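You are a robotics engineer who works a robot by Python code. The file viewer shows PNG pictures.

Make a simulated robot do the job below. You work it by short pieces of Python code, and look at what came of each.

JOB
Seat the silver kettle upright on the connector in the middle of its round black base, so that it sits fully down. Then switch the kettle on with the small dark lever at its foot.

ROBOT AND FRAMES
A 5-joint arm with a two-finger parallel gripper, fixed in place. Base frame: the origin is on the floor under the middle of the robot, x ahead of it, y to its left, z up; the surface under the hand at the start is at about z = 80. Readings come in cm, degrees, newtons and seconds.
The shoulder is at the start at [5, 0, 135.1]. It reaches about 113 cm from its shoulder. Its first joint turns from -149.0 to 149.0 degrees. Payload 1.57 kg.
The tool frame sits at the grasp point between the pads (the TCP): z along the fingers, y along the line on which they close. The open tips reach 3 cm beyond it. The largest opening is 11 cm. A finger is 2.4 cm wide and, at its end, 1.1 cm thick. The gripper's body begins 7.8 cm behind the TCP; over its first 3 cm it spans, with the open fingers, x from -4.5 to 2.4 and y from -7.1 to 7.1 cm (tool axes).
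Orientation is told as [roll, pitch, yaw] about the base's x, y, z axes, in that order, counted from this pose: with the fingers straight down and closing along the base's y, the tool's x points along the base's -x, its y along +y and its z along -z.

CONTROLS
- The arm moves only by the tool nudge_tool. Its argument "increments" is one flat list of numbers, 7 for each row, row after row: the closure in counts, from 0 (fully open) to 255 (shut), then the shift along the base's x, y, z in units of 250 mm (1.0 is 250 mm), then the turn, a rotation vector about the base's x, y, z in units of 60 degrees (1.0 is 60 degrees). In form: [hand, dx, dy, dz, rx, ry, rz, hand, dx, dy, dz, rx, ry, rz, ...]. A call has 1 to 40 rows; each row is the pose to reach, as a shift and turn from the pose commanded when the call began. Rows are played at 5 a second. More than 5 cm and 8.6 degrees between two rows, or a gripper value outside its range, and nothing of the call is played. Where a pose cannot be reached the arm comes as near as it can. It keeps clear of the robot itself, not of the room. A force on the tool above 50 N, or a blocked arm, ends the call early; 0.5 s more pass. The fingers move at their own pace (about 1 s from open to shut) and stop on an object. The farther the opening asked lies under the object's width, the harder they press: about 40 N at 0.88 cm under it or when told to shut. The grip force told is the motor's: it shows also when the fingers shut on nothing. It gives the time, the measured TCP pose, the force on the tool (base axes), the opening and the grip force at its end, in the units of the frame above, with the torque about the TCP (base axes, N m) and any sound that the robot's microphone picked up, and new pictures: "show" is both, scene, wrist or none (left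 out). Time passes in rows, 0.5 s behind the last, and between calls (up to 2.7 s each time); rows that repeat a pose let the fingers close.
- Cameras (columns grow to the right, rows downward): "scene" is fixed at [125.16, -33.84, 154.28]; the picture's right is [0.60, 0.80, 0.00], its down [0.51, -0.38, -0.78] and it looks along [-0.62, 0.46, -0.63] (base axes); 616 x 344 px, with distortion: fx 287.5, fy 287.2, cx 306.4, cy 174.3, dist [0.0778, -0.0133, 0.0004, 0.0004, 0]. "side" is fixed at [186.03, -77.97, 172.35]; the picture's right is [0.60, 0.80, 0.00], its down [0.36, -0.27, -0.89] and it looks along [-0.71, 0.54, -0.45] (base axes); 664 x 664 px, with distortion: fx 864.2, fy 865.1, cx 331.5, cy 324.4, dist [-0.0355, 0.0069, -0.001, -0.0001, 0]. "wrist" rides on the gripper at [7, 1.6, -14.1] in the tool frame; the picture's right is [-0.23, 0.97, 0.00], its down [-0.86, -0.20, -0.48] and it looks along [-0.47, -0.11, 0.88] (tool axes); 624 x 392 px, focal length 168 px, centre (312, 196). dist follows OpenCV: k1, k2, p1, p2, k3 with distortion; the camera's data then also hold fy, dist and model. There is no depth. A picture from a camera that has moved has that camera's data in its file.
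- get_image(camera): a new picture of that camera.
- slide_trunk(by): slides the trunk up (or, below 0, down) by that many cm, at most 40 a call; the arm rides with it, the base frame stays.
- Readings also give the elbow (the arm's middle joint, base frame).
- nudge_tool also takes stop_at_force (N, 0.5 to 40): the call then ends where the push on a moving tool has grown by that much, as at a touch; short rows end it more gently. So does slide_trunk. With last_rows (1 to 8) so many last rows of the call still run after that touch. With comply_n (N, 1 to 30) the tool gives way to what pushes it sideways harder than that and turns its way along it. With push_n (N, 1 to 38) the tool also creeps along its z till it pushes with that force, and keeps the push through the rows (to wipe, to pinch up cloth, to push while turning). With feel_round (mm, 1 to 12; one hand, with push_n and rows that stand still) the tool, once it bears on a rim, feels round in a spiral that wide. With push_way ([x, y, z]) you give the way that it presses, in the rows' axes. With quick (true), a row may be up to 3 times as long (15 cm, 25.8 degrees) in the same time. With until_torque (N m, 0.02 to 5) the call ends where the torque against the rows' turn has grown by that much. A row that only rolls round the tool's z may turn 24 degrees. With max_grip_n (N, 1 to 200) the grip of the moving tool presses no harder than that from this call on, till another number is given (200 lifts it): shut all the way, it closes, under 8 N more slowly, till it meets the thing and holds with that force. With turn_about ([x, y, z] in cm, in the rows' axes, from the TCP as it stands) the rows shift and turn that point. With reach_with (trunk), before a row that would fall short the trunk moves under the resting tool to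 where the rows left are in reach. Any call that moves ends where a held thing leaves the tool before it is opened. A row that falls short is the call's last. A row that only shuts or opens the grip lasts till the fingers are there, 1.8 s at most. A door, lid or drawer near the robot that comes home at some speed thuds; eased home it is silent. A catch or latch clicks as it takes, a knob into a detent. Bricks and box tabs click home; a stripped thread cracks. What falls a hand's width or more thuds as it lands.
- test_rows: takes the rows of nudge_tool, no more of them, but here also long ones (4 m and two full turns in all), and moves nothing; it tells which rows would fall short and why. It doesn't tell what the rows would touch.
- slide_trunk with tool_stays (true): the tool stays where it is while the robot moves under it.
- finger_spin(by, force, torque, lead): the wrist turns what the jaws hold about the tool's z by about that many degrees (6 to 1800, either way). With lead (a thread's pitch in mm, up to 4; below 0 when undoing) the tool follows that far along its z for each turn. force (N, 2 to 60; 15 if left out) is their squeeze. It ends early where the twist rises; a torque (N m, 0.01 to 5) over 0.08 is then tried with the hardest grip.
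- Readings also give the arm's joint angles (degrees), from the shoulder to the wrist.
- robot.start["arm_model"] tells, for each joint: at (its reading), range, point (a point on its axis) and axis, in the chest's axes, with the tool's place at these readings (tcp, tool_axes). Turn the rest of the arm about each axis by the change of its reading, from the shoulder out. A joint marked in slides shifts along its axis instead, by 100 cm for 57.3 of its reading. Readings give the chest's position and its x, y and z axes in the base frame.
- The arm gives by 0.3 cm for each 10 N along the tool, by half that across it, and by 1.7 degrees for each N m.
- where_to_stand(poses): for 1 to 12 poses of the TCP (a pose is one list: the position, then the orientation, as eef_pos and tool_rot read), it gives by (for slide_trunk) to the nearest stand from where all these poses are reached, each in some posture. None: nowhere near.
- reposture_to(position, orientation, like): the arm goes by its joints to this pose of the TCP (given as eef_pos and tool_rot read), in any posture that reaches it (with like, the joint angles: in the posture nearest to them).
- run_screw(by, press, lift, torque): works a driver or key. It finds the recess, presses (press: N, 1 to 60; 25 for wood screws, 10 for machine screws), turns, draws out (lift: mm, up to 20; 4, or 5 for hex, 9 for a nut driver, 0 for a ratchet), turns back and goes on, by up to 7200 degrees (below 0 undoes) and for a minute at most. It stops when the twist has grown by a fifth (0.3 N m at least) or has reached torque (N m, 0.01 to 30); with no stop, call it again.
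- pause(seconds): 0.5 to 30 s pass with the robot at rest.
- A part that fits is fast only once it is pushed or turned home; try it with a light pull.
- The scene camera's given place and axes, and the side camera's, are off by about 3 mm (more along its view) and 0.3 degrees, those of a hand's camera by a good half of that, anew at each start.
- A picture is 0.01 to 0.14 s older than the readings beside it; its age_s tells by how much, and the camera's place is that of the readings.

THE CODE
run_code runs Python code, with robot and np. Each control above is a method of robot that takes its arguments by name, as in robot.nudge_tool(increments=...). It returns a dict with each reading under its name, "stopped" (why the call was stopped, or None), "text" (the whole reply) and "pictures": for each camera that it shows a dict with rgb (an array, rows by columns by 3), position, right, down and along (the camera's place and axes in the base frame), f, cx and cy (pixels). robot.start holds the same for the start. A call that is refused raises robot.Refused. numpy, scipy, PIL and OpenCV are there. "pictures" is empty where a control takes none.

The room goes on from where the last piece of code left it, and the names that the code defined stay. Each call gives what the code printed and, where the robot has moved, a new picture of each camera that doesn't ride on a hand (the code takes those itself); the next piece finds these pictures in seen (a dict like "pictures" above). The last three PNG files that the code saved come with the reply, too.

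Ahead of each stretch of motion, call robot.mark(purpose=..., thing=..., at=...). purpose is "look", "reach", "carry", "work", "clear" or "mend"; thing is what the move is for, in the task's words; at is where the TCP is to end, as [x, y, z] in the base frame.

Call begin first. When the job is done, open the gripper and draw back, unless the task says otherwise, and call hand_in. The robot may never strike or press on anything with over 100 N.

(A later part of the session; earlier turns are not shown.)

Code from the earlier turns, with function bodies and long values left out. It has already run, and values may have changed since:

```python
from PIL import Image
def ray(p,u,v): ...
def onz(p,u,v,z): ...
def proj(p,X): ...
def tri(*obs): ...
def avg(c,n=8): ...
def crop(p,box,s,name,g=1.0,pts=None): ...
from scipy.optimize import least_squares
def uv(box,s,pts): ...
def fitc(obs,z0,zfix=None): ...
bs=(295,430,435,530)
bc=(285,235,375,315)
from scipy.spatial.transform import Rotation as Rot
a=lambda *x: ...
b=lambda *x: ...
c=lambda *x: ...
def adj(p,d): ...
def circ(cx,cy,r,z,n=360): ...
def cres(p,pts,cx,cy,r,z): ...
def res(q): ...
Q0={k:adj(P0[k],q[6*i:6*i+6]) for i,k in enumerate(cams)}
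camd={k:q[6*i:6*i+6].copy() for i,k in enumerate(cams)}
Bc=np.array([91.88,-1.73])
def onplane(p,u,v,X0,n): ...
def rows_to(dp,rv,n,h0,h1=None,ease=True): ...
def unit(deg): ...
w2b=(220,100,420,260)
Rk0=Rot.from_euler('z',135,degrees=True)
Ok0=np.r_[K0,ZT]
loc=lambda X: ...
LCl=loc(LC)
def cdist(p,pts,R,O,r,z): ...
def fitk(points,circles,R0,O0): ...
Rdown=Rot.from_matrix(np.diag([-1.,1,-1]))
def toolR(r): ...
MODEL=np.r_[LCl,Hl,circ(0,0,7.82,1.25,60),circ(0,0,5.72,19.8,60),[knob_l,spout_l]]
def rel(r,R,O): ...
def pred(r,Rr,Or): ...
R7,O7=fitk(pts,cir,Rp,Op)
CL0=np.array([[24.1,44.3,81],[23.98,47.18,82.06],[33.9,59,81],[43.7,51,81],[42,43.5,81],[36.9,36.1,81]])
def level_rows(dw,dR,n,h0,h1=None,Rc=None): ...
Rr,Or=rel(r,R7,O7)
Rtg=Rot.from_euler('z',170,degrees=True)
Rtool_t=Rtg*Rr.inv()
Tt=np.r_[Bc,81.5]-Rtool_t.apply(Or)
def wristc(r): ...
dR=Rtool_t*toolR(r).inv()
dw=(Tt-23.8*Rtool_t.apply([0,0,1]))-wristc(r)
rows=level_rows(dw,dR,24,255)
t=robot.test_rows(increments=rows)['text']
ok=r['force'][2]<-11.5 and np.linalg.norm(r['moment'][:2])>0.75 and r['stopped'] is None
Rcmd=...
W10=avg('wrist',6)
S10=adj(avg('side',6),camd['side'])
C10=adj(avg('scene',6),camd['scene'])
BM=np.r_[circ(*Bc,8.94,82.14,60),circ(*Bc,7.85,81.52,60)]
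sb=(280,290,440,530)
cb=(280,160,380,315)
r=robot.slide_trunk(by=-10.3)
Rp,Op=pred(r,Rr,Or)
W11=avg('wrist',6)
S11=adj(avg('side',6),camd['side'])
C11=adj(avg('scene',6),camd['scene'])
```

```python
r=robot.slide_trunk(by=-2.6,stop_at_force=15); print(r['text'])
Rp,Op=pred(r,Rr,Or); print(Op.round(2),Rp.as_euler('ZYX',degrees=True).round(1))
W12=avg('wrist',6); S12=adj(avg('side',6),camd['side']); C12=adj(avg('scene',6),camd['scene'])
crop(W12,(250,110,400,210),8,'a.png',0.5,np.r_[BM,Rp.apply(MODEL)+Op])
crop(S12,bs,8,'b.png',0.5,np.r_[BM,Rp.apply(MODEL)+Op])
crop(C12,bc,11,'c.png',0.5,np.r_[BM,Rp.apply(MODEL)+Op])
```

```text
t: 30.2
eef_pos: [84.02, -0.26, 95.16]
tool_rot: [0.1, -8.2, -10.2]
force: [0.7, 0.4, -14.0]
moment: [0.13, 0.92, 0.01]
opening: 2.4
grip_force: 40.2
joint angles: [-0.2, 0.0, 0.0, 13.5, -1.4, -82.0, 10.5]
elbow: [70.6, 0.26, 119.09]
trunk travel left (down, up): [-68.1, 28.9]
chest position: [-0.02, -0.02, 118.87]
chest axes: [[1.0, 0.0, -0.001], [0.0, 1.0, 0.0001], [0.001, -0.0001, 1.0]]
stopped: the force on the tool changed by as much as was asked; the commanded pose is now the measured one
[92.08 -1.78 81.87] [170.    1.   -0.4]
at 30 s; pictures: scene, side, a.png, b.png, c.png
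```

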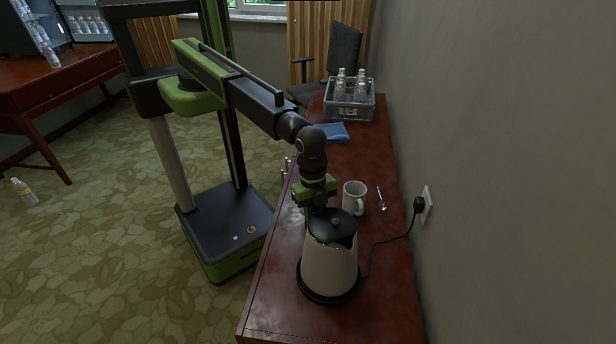

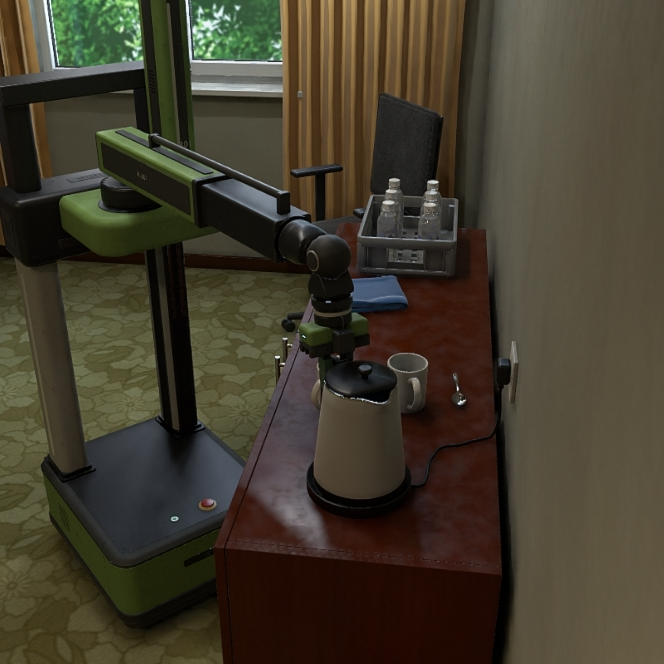

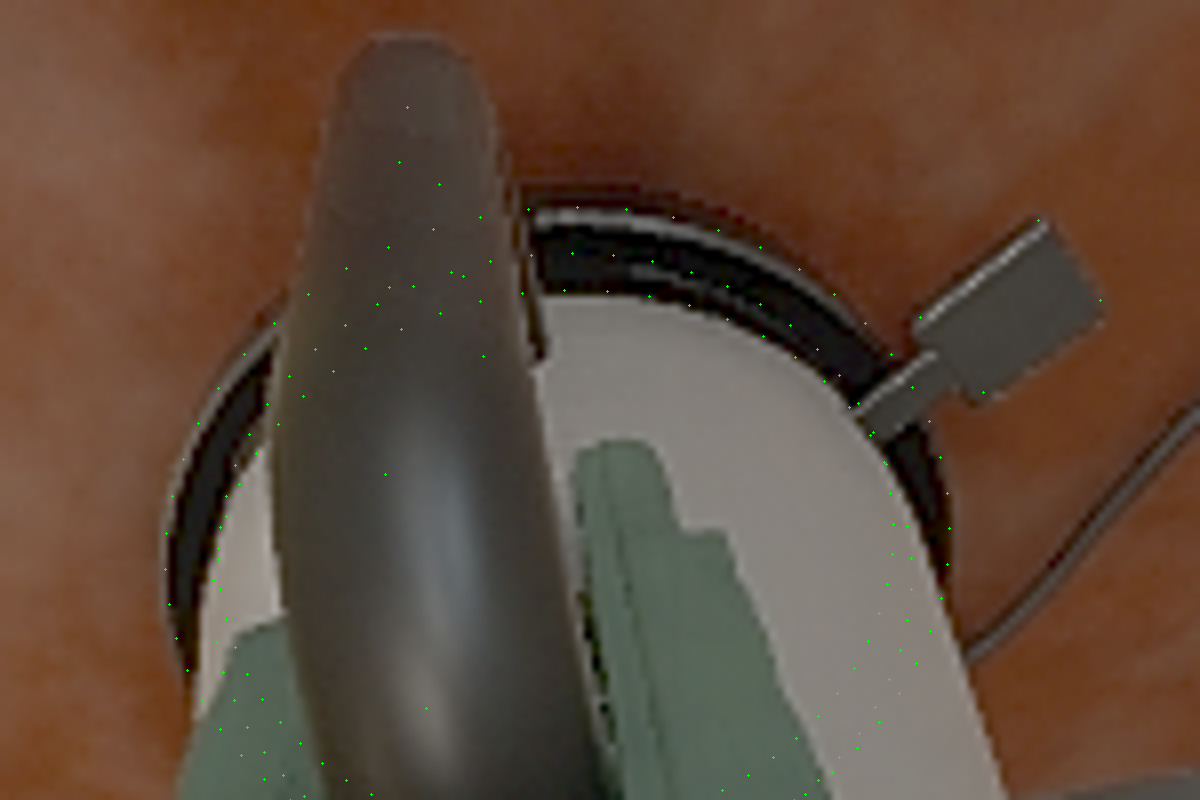

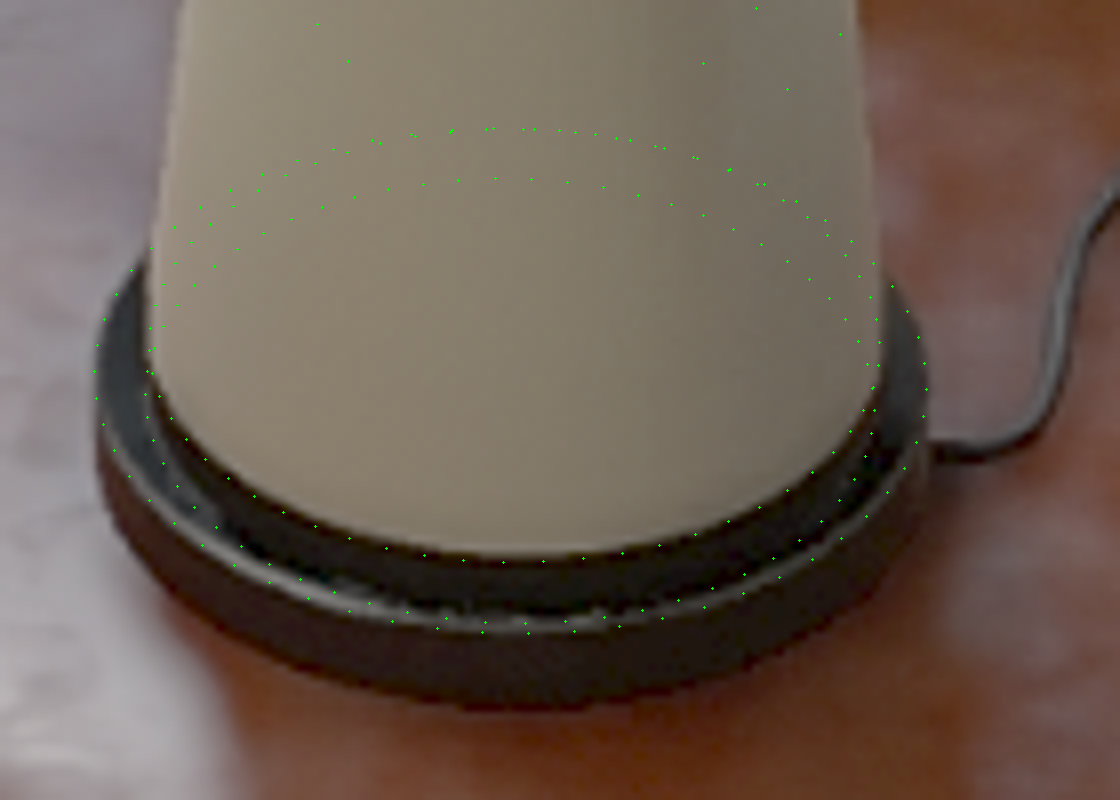

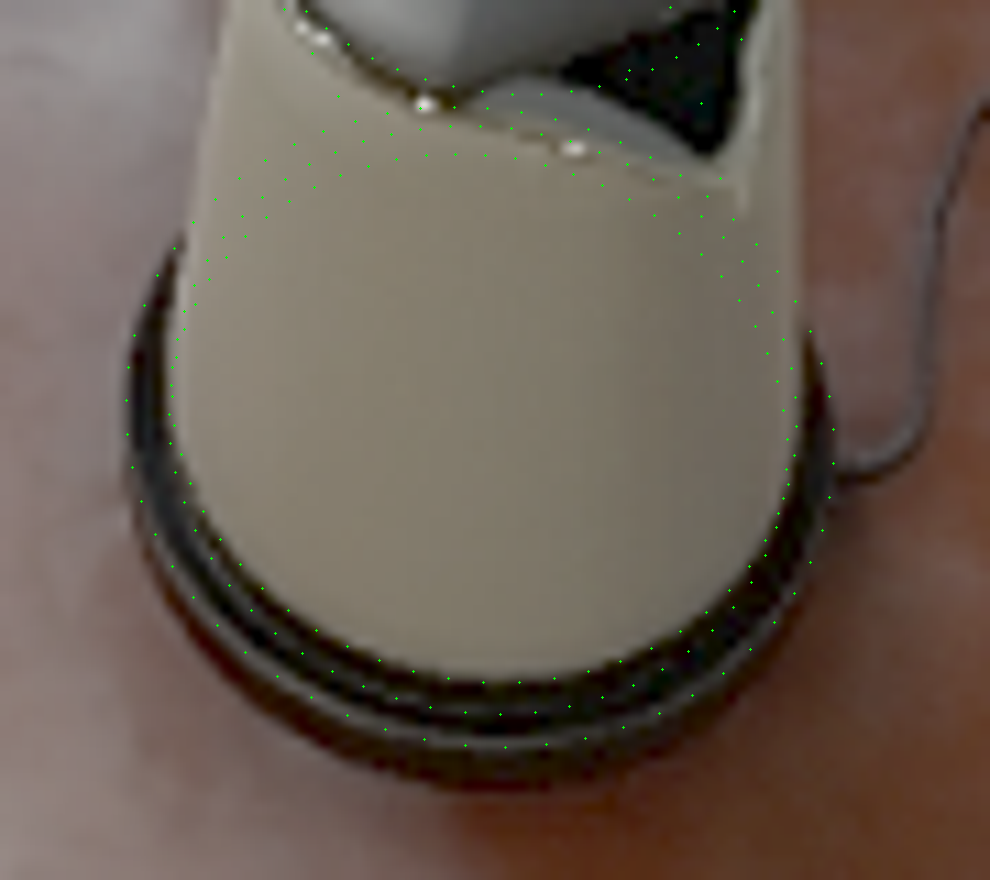

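```python
Rcmd=toolR(r)
Tt=np.r_[Bc,81.5]+[-0.03,0,0]-Rtool_t.apply(Or)
dR=Rtool_t*toolR(r).inv(); dw=(Tt-23.8*Rtool_t.apply([0,0,1]))-wristc(r)
r=robot.nudge_tool(increments=level_rows(dw,dR,2,255),show='none'); print(r['text']); Rcmd=dR*Rcmd
Rp,Op=pred(r,Rr,Or); print(Op.round(2),Rp.as_euler('ZYX',degrees=True).round(1))
if np.linalg.norm(Op[:2]-Bc)<0.25:
    r=robot.slide_trunk(by=float(np.clip(81.5-Op[2]-0.35,-0.8,-0.2))); print(r['text'])
    Rp,Op=pred(r,Rr,Or); print(Op.round(2),Rp.as_euler('ZYX',degrees=True).round(1))
SEAT=Rtg.apply(MODEL)+np.r_[Bc,81.52]
def look3():
    W=avg('wrist',6); S_=adj(avg('side',6),camd['side']); C_=adj(avg('scene',6),camd['scene'])
    crop(W,(250,110,400,210),8,'a.png',0.5,np.r_[BM,SEAT])
    crop(S_,bs,8,'b.png',0.5,np.r_[BM,SEAT])
    crop(C_,bc,11,'c.png',0.5,np.r_[BM,SEAT])
    return W,S_,C_
W13,S13,C13=look3()
```

```text
t: 31.1
eef_pos: [83.99, -0.04, 95.19]
tool_rot: [-0.5, -7.5, -10.1]
force: [0.8, 0.4, -12.6]
moment: [0.15, 0.68, 0.0]
opening: 2.4
grip_force: 39.8
joint angles: [-0.4, 0.0, 0.0, 13.7, -1.8, -82.6, 10.7]
elbow: [70.73, 0.35, 118.66]
joints allow a turn about the tool's z of: [160.0, -180.0]
trunk travel left (down, up): [-68.1, 28.9]
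chest position: [-0.03, -0.01, 118.88]
chest axes: [[1.0, 0.0, -0.001], [0.0, 1.0, 0.0], [0.001, 0.0, 1.0]]
[91.87 -1.66 81.8 ] [170.    0.3   0.2]
t: 31.9
eef_pos: [83.8, 0.0, 94.91]
tool_rot: [-0.1, -9.0, -10.2]
force: [2.2, 1.7, 28.7]
moment: [0.13, 0.12, -0.02]
opening: 2.4
grip_force: 39.7
joint angles: [-0.5, 0.0, 0.0, 13.4, -1.7, -81.4, 10.8]
elbow: [70.64, 0.47, 118.16]
trunk travel left (down, up): [-67.5, 29.5]
chest position: [-0.36, 0.0, 118.3]
chest axes: [[1.0, 0.0, 0.0022], [0.0, 1.0, -0.0001], [-0.0022, 0.0001, 1.0]]
[92.03 -1.6  81.73] [170.    1.8  -0.2]
at 32 s; pictures: scene, side, a.png, b.png, c.png
```

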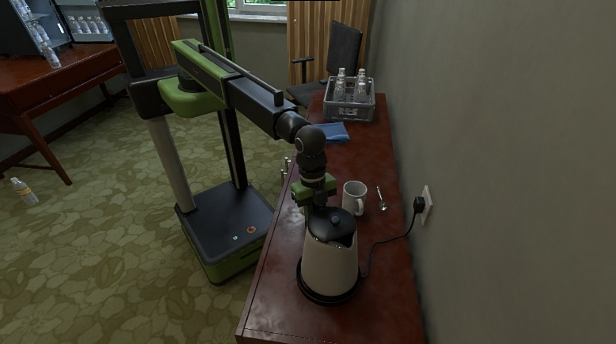

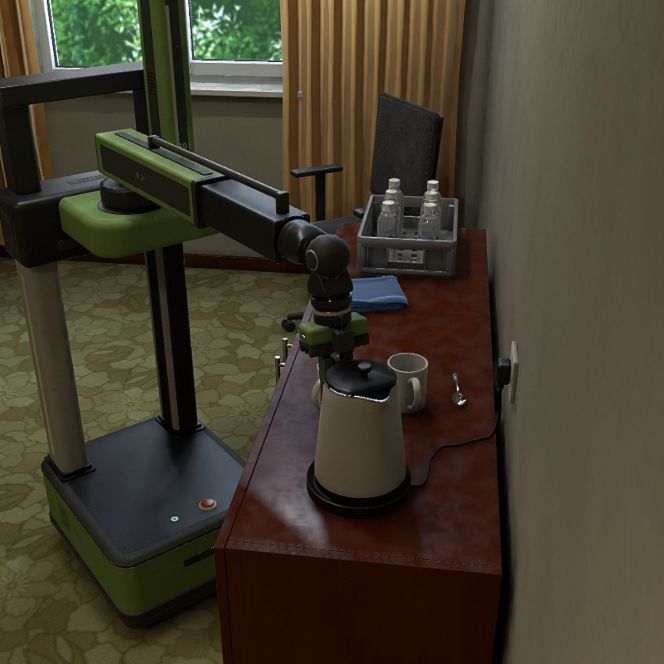

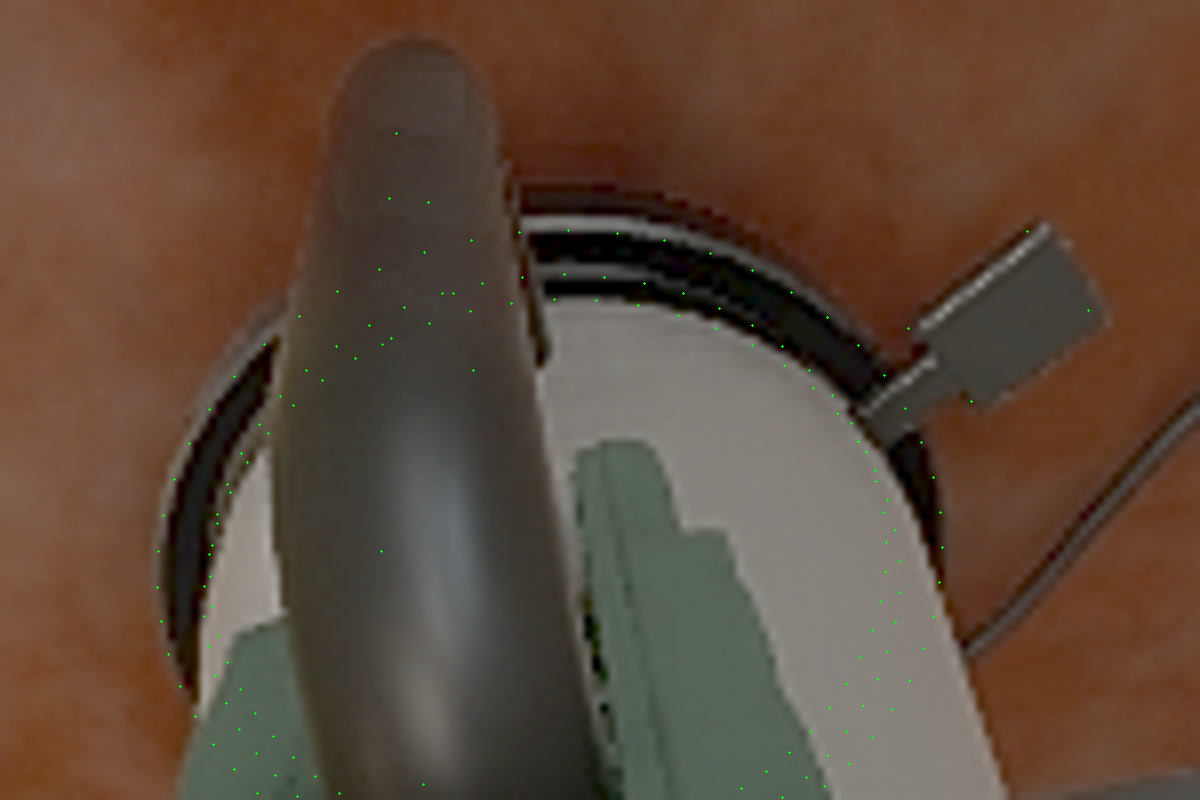

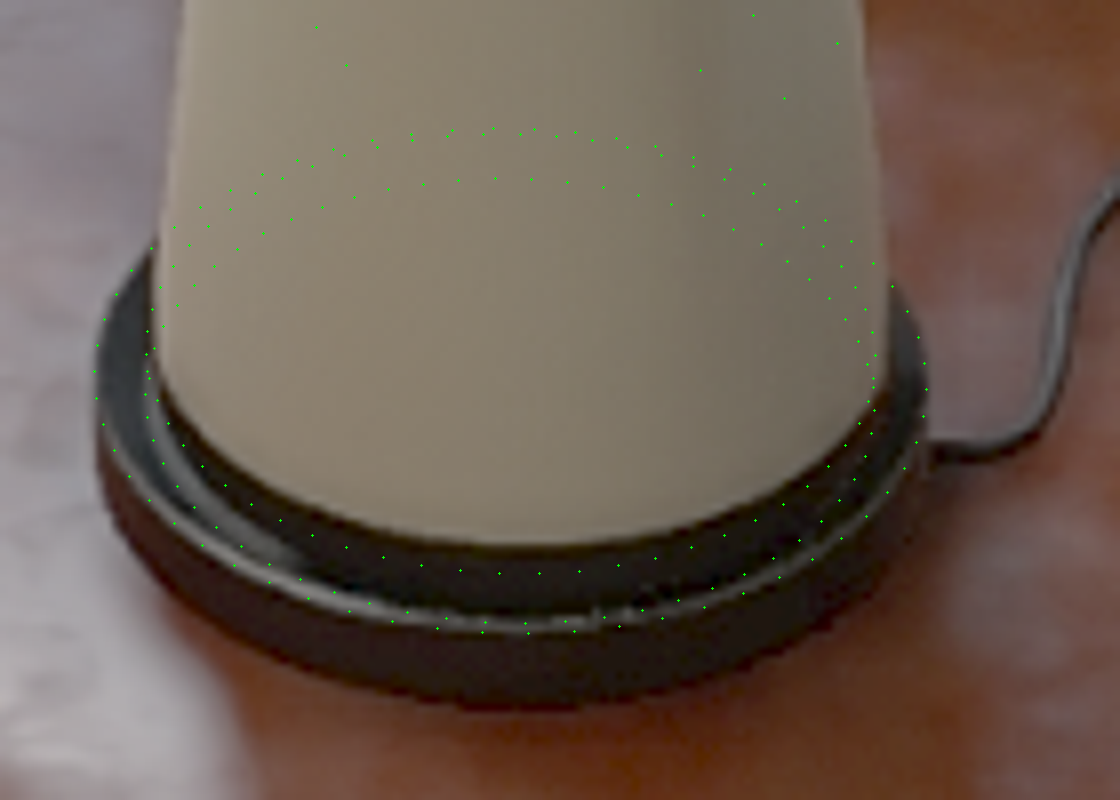

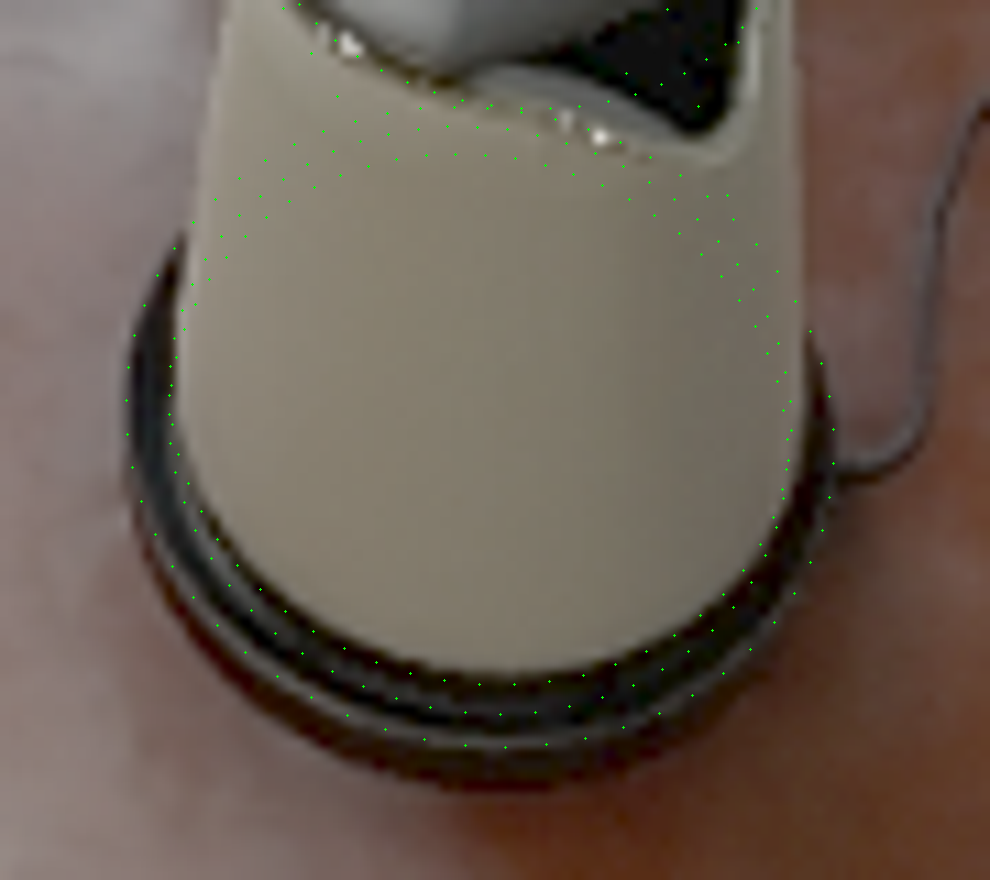

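```python
robot.mark(purpose="clear",thing="silver kettle",at=[83.9,0,108])
r=robot.nudge_tool(increments=[160,0,0,0,0,0,0],show='none'); print(r['text'])
W14,S14,C14=look3()
```

```text
t: 34.4
eef_pos: [83.79, 0.02, 95.14]
tool_rot: [-0.2, -9.0, -10.2]
force: [-0.1, -0.2, -0.8]
mean force: [0.23, 0.02, -4.58]
moment: [-0.01, 0.05, 0.0]
opening: 4.08
grip_force: 0.0
joint angles: [-0.5, 0.0, 0.0, 13.3, -1.9, -81.3, 10.9]
elbow: [70.15, 0.85, 118.52]
joints allow a turn about the tool's z of: [160.0, -180.0]
trunk travel left (down, up): [-68.0, 29.0]
chest position: [0.11, 0.04, 118.41]
chest axes: [[1.0, 0.0, 0.0001], [0.0, 1.0, 0.0], [-0.0001, 0.0, 1.0]]
at 34 s; pictures: scene, side, a.png, b.png, c.png
```

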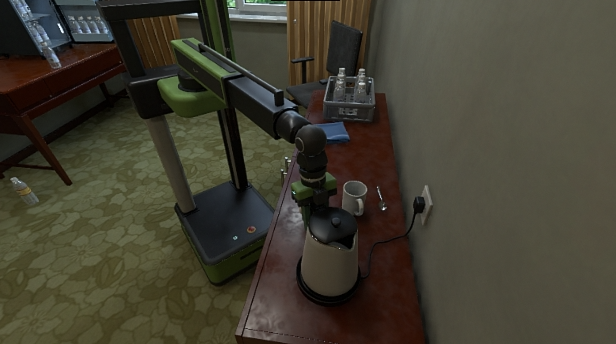

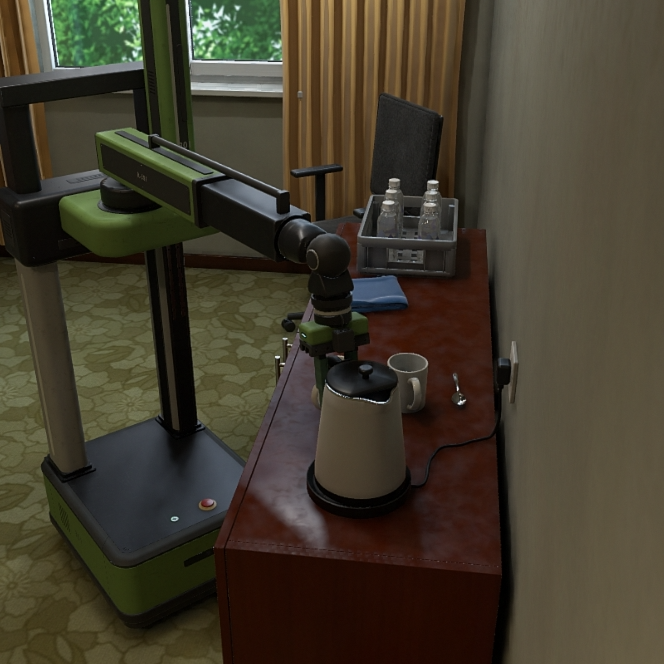

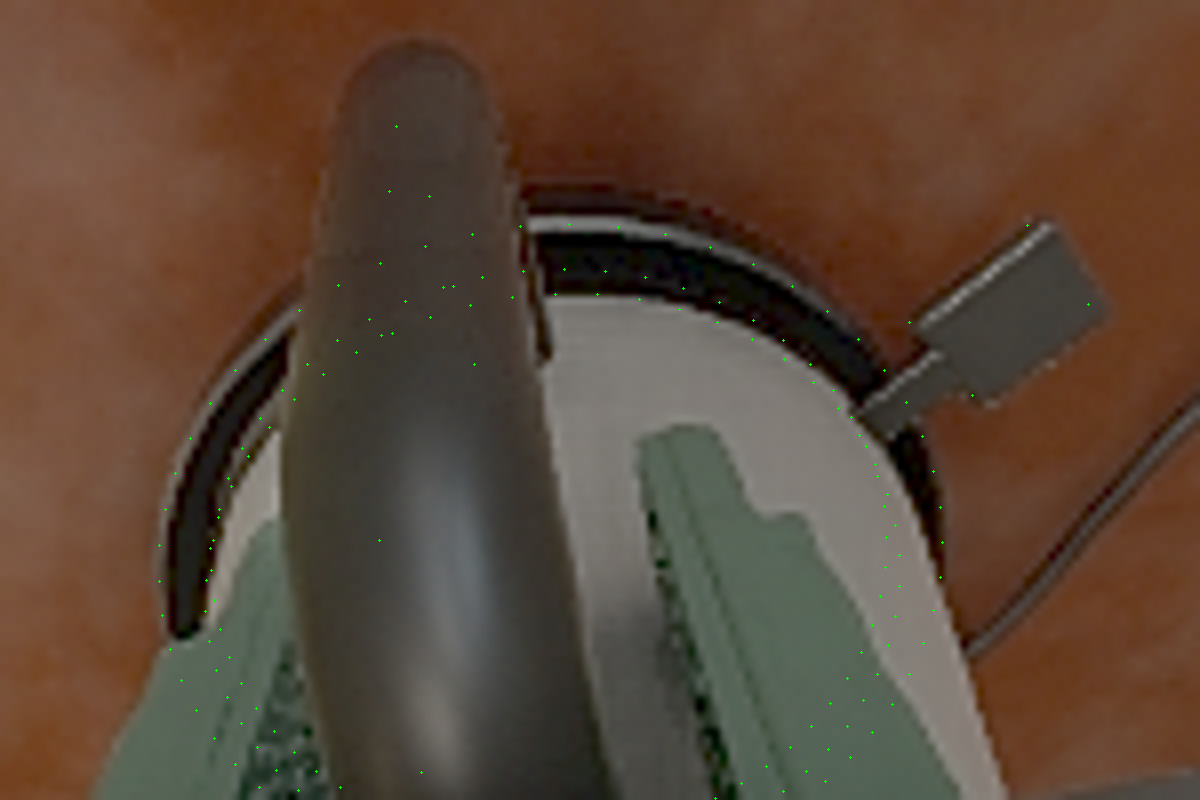

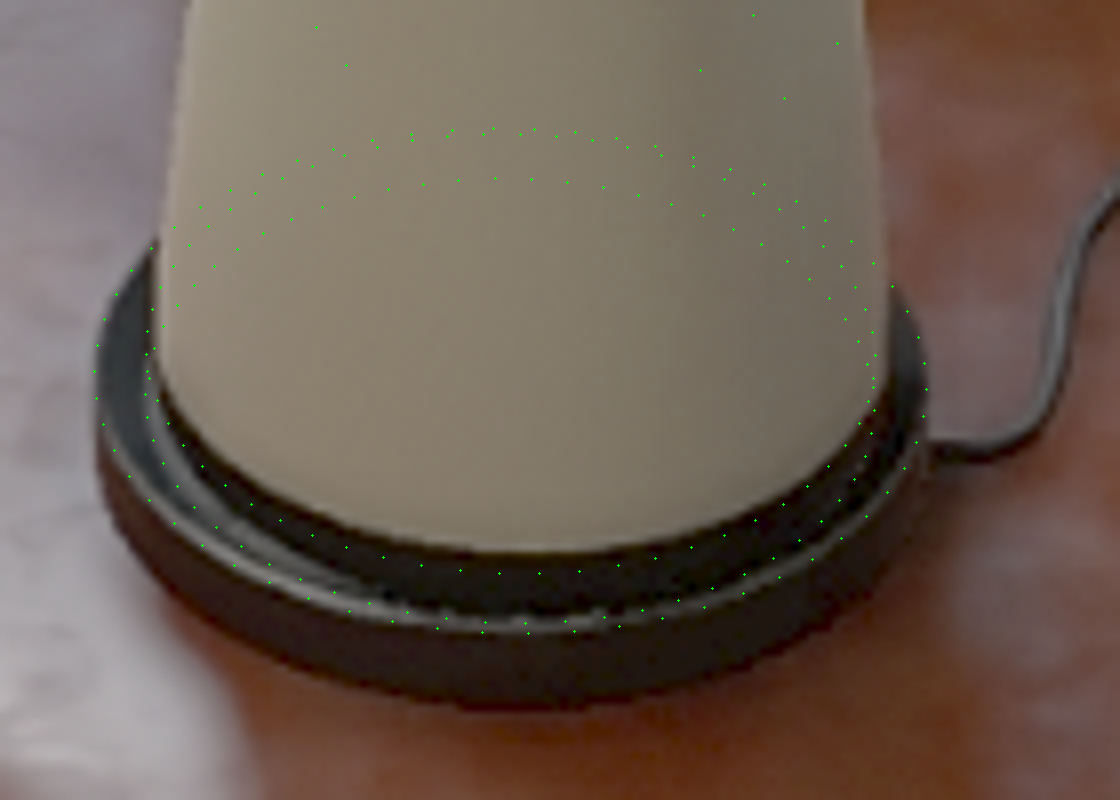

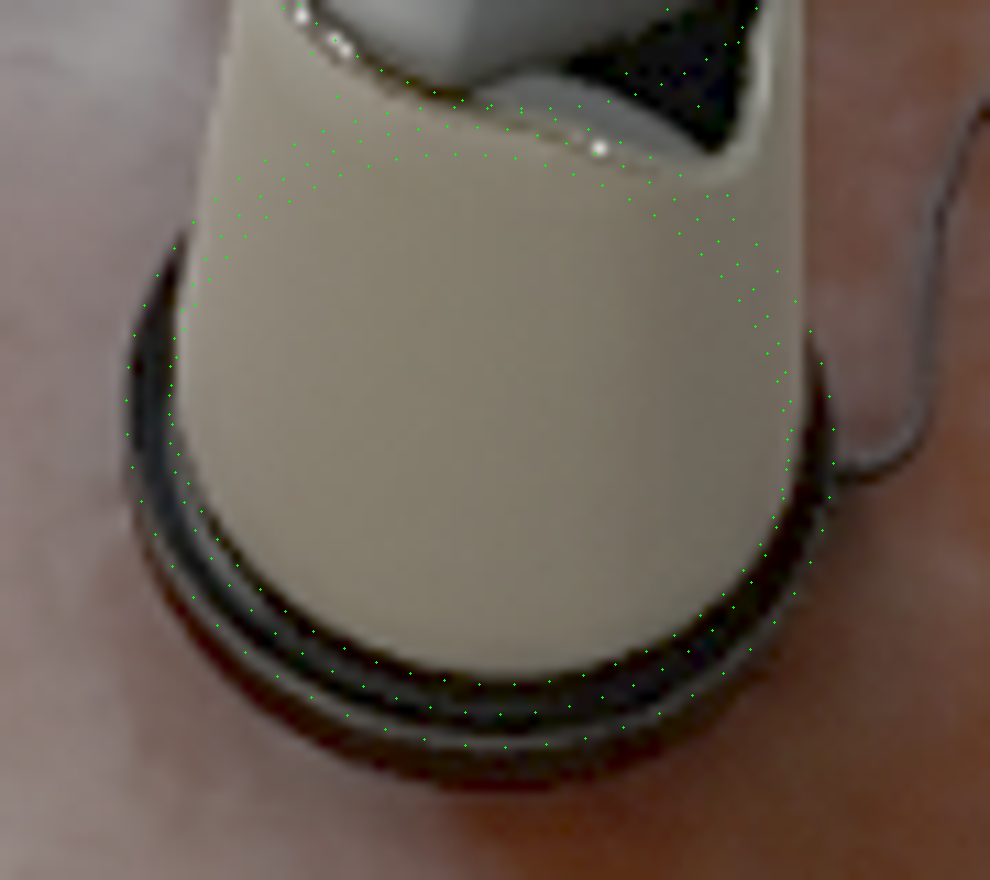

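```python
from scipy.ndimage import map_coordinates, gaussian_filter1d
def edge(p,X,Xn,half=3.5,sign=0,minc=8):
    """sub-pixel edge near X along the picture direction toward Xn"""
    u=proj(p,X)[0]; n=proj(p,Xn)[0]-u; n/=np.linalg.norm(n)
    s=np.arange(-half-2,half+2.01,.1); t=np.array([-n[1],n[0]])
    im=p['rgb'].astype(float)
    pr=np.mean([[map_coordinates(im[...,k],[(u[1]+s*n[1]+w*t[1]),(u[0]+s*n[0]+w*t[0])],order=1) for k in range(3)] for w in(-.5,0,.5)],0)
    g=gaussian_filter1d(pr,6,axis=1,order=1)*10
    m=np.linalg.norm(g,axis=0) if sign==0 else sign*g.mean(0)*1.7
    m[np.abs(s)>half]=0; i=np.argmax(m)
    return (u+s[i]*n) if m[i]>minc and abs(s[i])<half-.15 else None
def ring_edges(p,R,O,rad,z,angs,dr=.1,dz=0,**k):
    out=[]
    for a_ in angs:
        e=edge(p,R.apply(rad*unit(a_)+[0,0,z])+O,R.apply((rad+dr)*unit(a_)+[0,0,z+dz])+O,**k)
        if e is not None: out.append(e)
    return out
def sil(p,R,O,hs,sides=(1,-1),**k):
    out=[]; c_=R.inv().apply(np.array(p['position'])-O); a0=np.degrees(np.arctan2(c_[1],c_[0]))
    for sg in sides:
        for h in hs:
            rad=np.interp(h,[1.4,3.8,7,10.4,13.3,16,18.4],[7.82,7.68,7.33,6.97,6.62,6.3,5.98])
            e=edge(p,R.apply(rad*unit(a0+sg*90)+[0,0,h])+O,R.apply((rad+.1)*unit(a0+sg*90)+[0,0,h])+O,**k)
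            if e is not None:
                o,d=ray(p,*e); o=R.inv().apply(o-O); d=R.inv().apply(d); t=-np.dot(o[:2],d[:2])/np.dot(d[:2],d[:2]); X=o+t*d
                out.append((sg,h,round(np.linalg.norm(X[:2])-rad,2)))
    return out
Os=np.r_[Bc,81.52]+[.1,.2,.2]
for nm,p,R,O in [('side0',Q0['side'],Rk0,Ok0),('scene0',Q0['scene'],Rk0,Ok0),('side14',S14,Rtg,Os),('scene14',C14,Rtg,Os)]:
    s_=sil(p,R,O,[3,5,7,9,11,13,15,17],half=2.5); print(nm,[[(h,float(e)) for sg,h,e in s_ if sg==g] for g in(1,-1)])
kb=(305,345,420,425); kcb=(298,198,368,260)
crop(S14,kb,10,'a.png',0.55,Rtg.apply(MODEL)+Os); crop(C14,kcb,14,'b.png',0.55,Rtg.apply(MODEL)+Os)
crop(S11,kb,10,'c.png',0.55,Rot.from_euler('ZYX',[169.9,-.1,-.1],degrees=True).apply(MODEL)+[91.75,-1.74,83.1])
```

```text
side0 [[(3, -0.06), (5, -0.2), (7, -0.17), (9, -0.15), (11, 0.06), (13, 0.1), (15, 0.1)], [(3, 0.05), (5, -0.0), (7, 0.02), (9, 0.0), (11, 0.0), (13, -0.04), (15, -0.02), (17, 0.0)]]
scene0 [[(3, -0.02), (7, -0.23), (9, -0.39), (11, -0.02), (13, 0.15), (15, 0.31), (17, 0.31)], [(3, -0.02), (5, 0.03), (7, -0.58), (9, -0.01), (11, 0.07), (13, 0.07), (15, -0.01), (17, -0.09)]]
side14 [[(3, 0.03), (7, -0.0), (9, -0.03), (11, -0.02), (13, 0.03), (15, 0.08), (17, 0.15)], [(3, 0.04), (5, 0.01), (7, 0.02), (9, 0.04), (11, -0.02), (13, 0.01), (15, 0.04), (17, 0.09)]]
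scene14 [[(3, -0.13), (5, -0.2), (7, -0.14), (9, -0.13), (11, -0.12), (13, -0.09), (17, -0.03)], [(3, 0.06), (5, -0.04), (7, -0.03), (9, -0.0), (11, -0.05), (13, -0.04), (15, 0.02), (17, -0.41)]]
at 34 s; pictures: a.png, b.png, c.png
```

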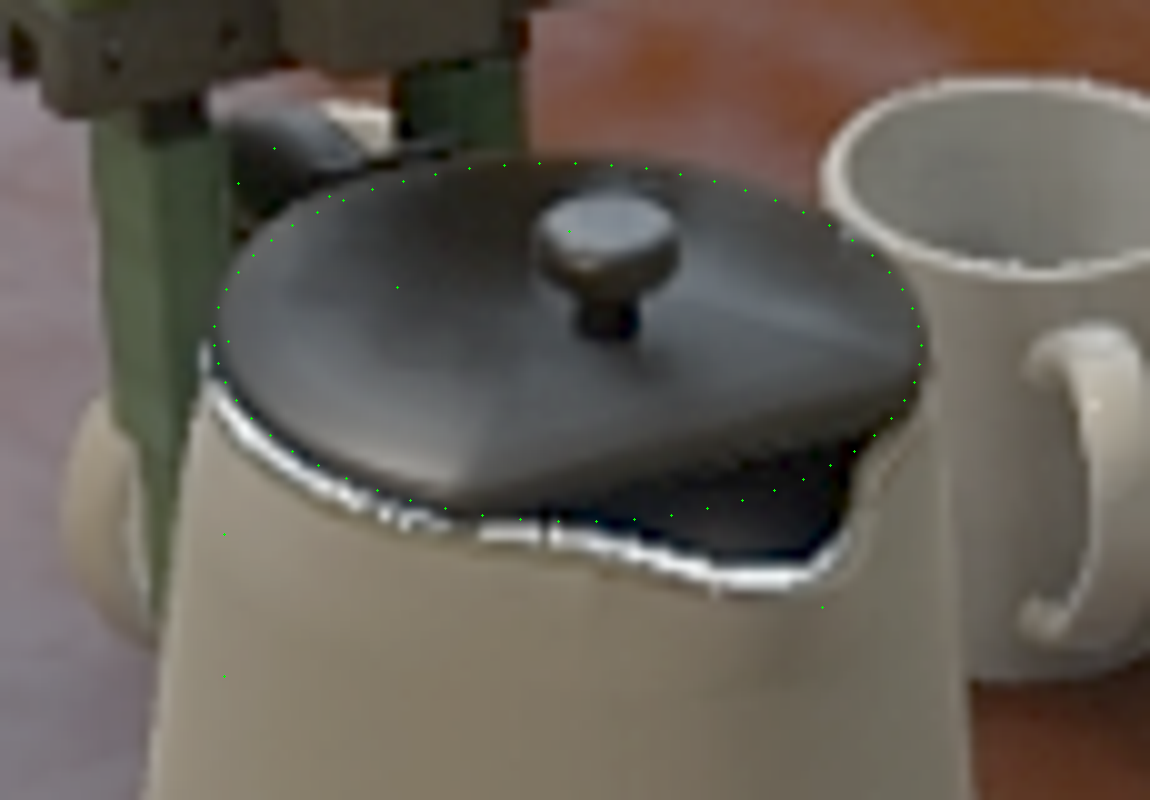

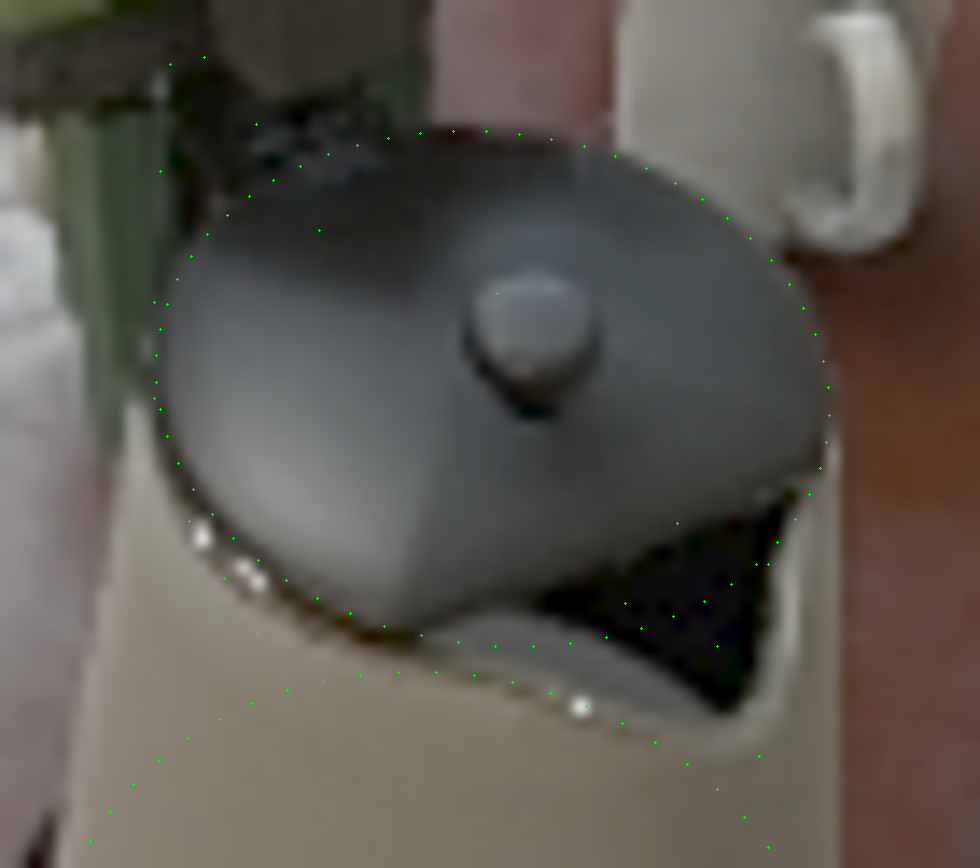

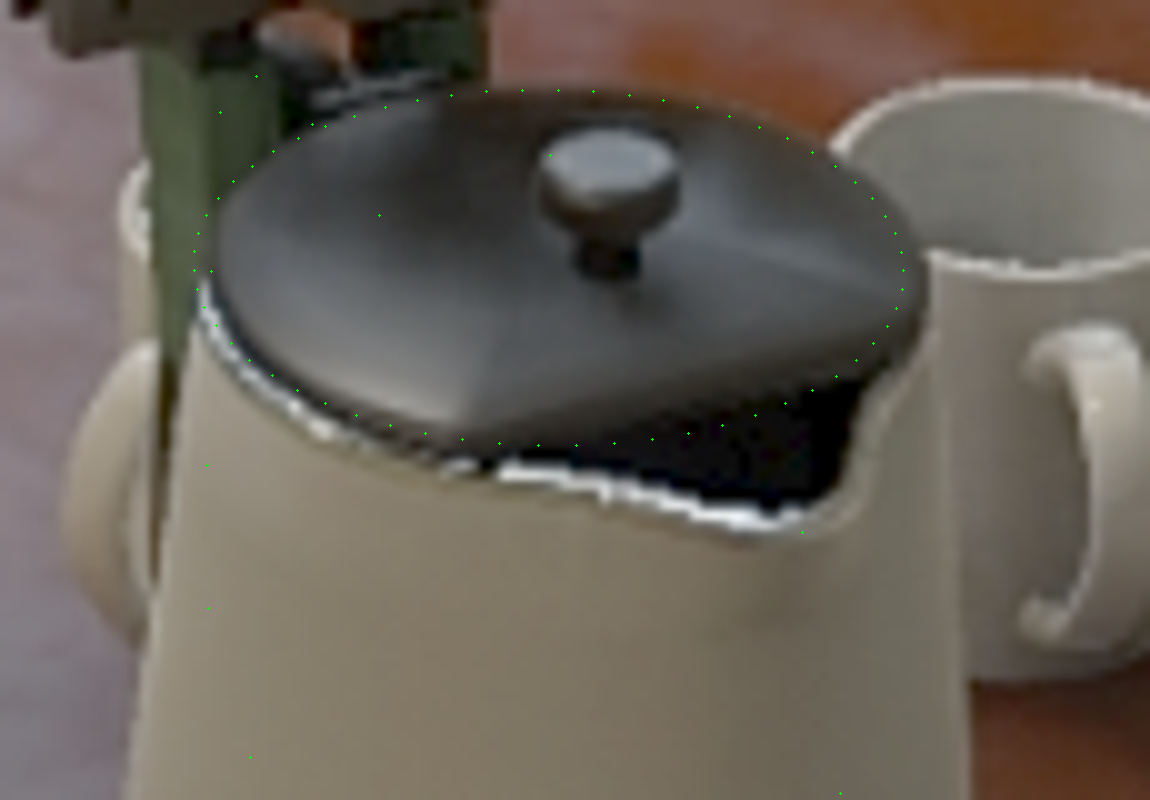

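```python
I=Rot.identity(); Ob=np.r_[Bc,0]
# base circles (empty base): floor edge, seen by three cameras
eS=ring_edges(Q0['side'],I,Ob,7.85,81.52,range(60,230,8),half=2.0,sign=-1,minc=4)
eC=ring_edges(Q0['scene'],I,Ob,7.85,81.52,range(0,360,10),half=1.5,sign=-1,minc=3)
eW=ring_edges(W10,I,Ob,7.85,81.52,range(112,172,5),half=2.0,sign=-1,minc=3)
print(len(eS),len(eC),len(eW))
s_=least_squares(lambda q:cres(Q0['side'],eS,*q)+cres(Q0['scene'],eC,*q)+cres(W10,eW,*q),[*Bc,7.8,81.5],loss='soft_l1',f_scale=.3); print('floor',s_.x.round(2),np.std(s_.fun).round(2))
def bodyring(Sx,Cx,Wx,O):
    e1=ring_edges(Sx,I,O,7.82,1.25,range(-112,40,6),dz=-.1,half=3,sign=-1)
    e2=ring_edges(Cx,I,O,7.82,1.25,range(-120,35,6),dz=-.1,half=2.5,sign=-1)
    e3=ring_edges(Wx,I,O,7.82,1.25,range(120,164,4),dz=-.1,half=2.5,sign=-1)
    s_=least_squares(lambda q:cres(Sx,e1,*q)+cres(Cx,e2,*q)+cres(Wx,e3,*q),[*O[:2],7.8,O[2]+1.25],loss='soft_l1',f_scale=.3); print('body ring',len(e1),len(e2),len(e3),s_.x.round(2),np.std(s_.fun).round(2))
    return s_.x,(e1,e2,e3)
x10,_=bodyring(S10,C10,W10,np.array([91.77,-1.74,93.45]))
x11,_=bodyring(S11,C11,W11,np.array([91.75,-1.74,83.1]))
x12,_=bodyring(S12,C12,W12,np.array([92.05,-1.74,81.9]))
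x13,_=bodyring(S13,C13,W13,Os)
x14,E14=bodyring(S14,C14,W14,Os)
# foot's lower edge while hovering
O=np.r_[x10[:2],x10[3]-1.25]
e1=ring_edges(S10,I,O,7.63,0,range(-112,40,6),dz=-.1,half=2.5,sign=1,minc=3); e2=ring_edges(C10,I,O,7.63,0,range(-120,35,6),dz=-.1,half=1.5,sign=1,minc=3); e3=ring_edges(W10,I,O,7.63,0,range(130,164,4),dz=-.1,half=1.5,sign=1,minc=3)
s_=least_squares(lambda q:cres(S10,e1,*x10[:2],*q)+cres(C10,e2,*x10[:2],*q)+cres(W10,e3,*x10[:2],*q),[7.6,O[2]],loss='soft_l1',f_scale=.3); print('foot r, height',len(e1),len(e2),len(e3),s_.x[0].round(2),(x10[3]-s_.x[1]).round(2))
wb=(250,110,400,210)
lc=uv(wb,8,[(918,336),(1050,226),(1112,311),(986,410)])
for z in (83.8,84.0,84.2):
    X=np.array([onz(W14,u,v,z) for u,v in lc]); print(z,X.mean(0).round(2),np.linalg.norm(X.mean(0)[:2]-x14[:2]).round(2),np.linalg.norm(LCl.mean(0)[:2]).round(2),np.degrees(np.arctan2(*(X.mean(0)[:2]-x14[:2])[::-1])).round(1))
```

```text
22 19 11
floor [91.75 -1.67  7.74 81.31] 0.22
body ring 26 26 11 [91.83 -1.72  7.88 94.92] 0.25
body ring 26 26 11 [91.77 -1.63  7.89 84.53] 0.16
body ring 26 26 11 [92.03 -1.78  7.84 83.39] 0.12
body ring 26 26 11 [91.86 -1.52  7.99 83.54] 0.18
body ring 26 26 11 [91.9  -1.48  7.92 83.3 ] 0.13
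foot r, height 26 18 0 7.75 1.47
83.8 [88.3   9.06 83.8 ] 11.14 11.22 108.8
84.0 [88.2   9.01 84.  ] 11.13 11.22 109.5
84.2 [88.09  8.97 84.2 ] 11.12 11.22 110.1
at 34 s; pictures: none, as the robot has not moved
```

```python
def cropx(p,box,s,lo,hi,g=.7):
    a=np.clip((p['rgb'].astype(float)-lo)/(hi-lo),0,1)**g*255
    im=Image.fromarray(a.astype(np.uint8)).crop(box); return np.array(im.resize((int(im.width*s),int(im.height*s)),Image.BICUBIC))
S14=adj(avg('side',24),camd['side']); C14=adj(avg('scene',24),camd['scene']); W14=avg('wrist',16)
bx=(302,462,418,524)
Image.fromarray(np.vstack([cropx(p,bx,8,0,45) for p in (S11,S13,S14)])).save('a.png')
Image.fromarray(np.vstack([cropx(p,(302,440,418,524),9,0,70) for p in (Q0['side'],S10)])).save('b.png')
Image.fromarray(np.vstack([cropx(W10,(270,112,380,172),9,0,70),cropx(W11,(265,125,375,185),9,0,70),cropx(W14,(265,125,375,185),9,0,70)])).save('c.png')
```

```text
at 34 s; pictures: a.png, b.png, c.png
```

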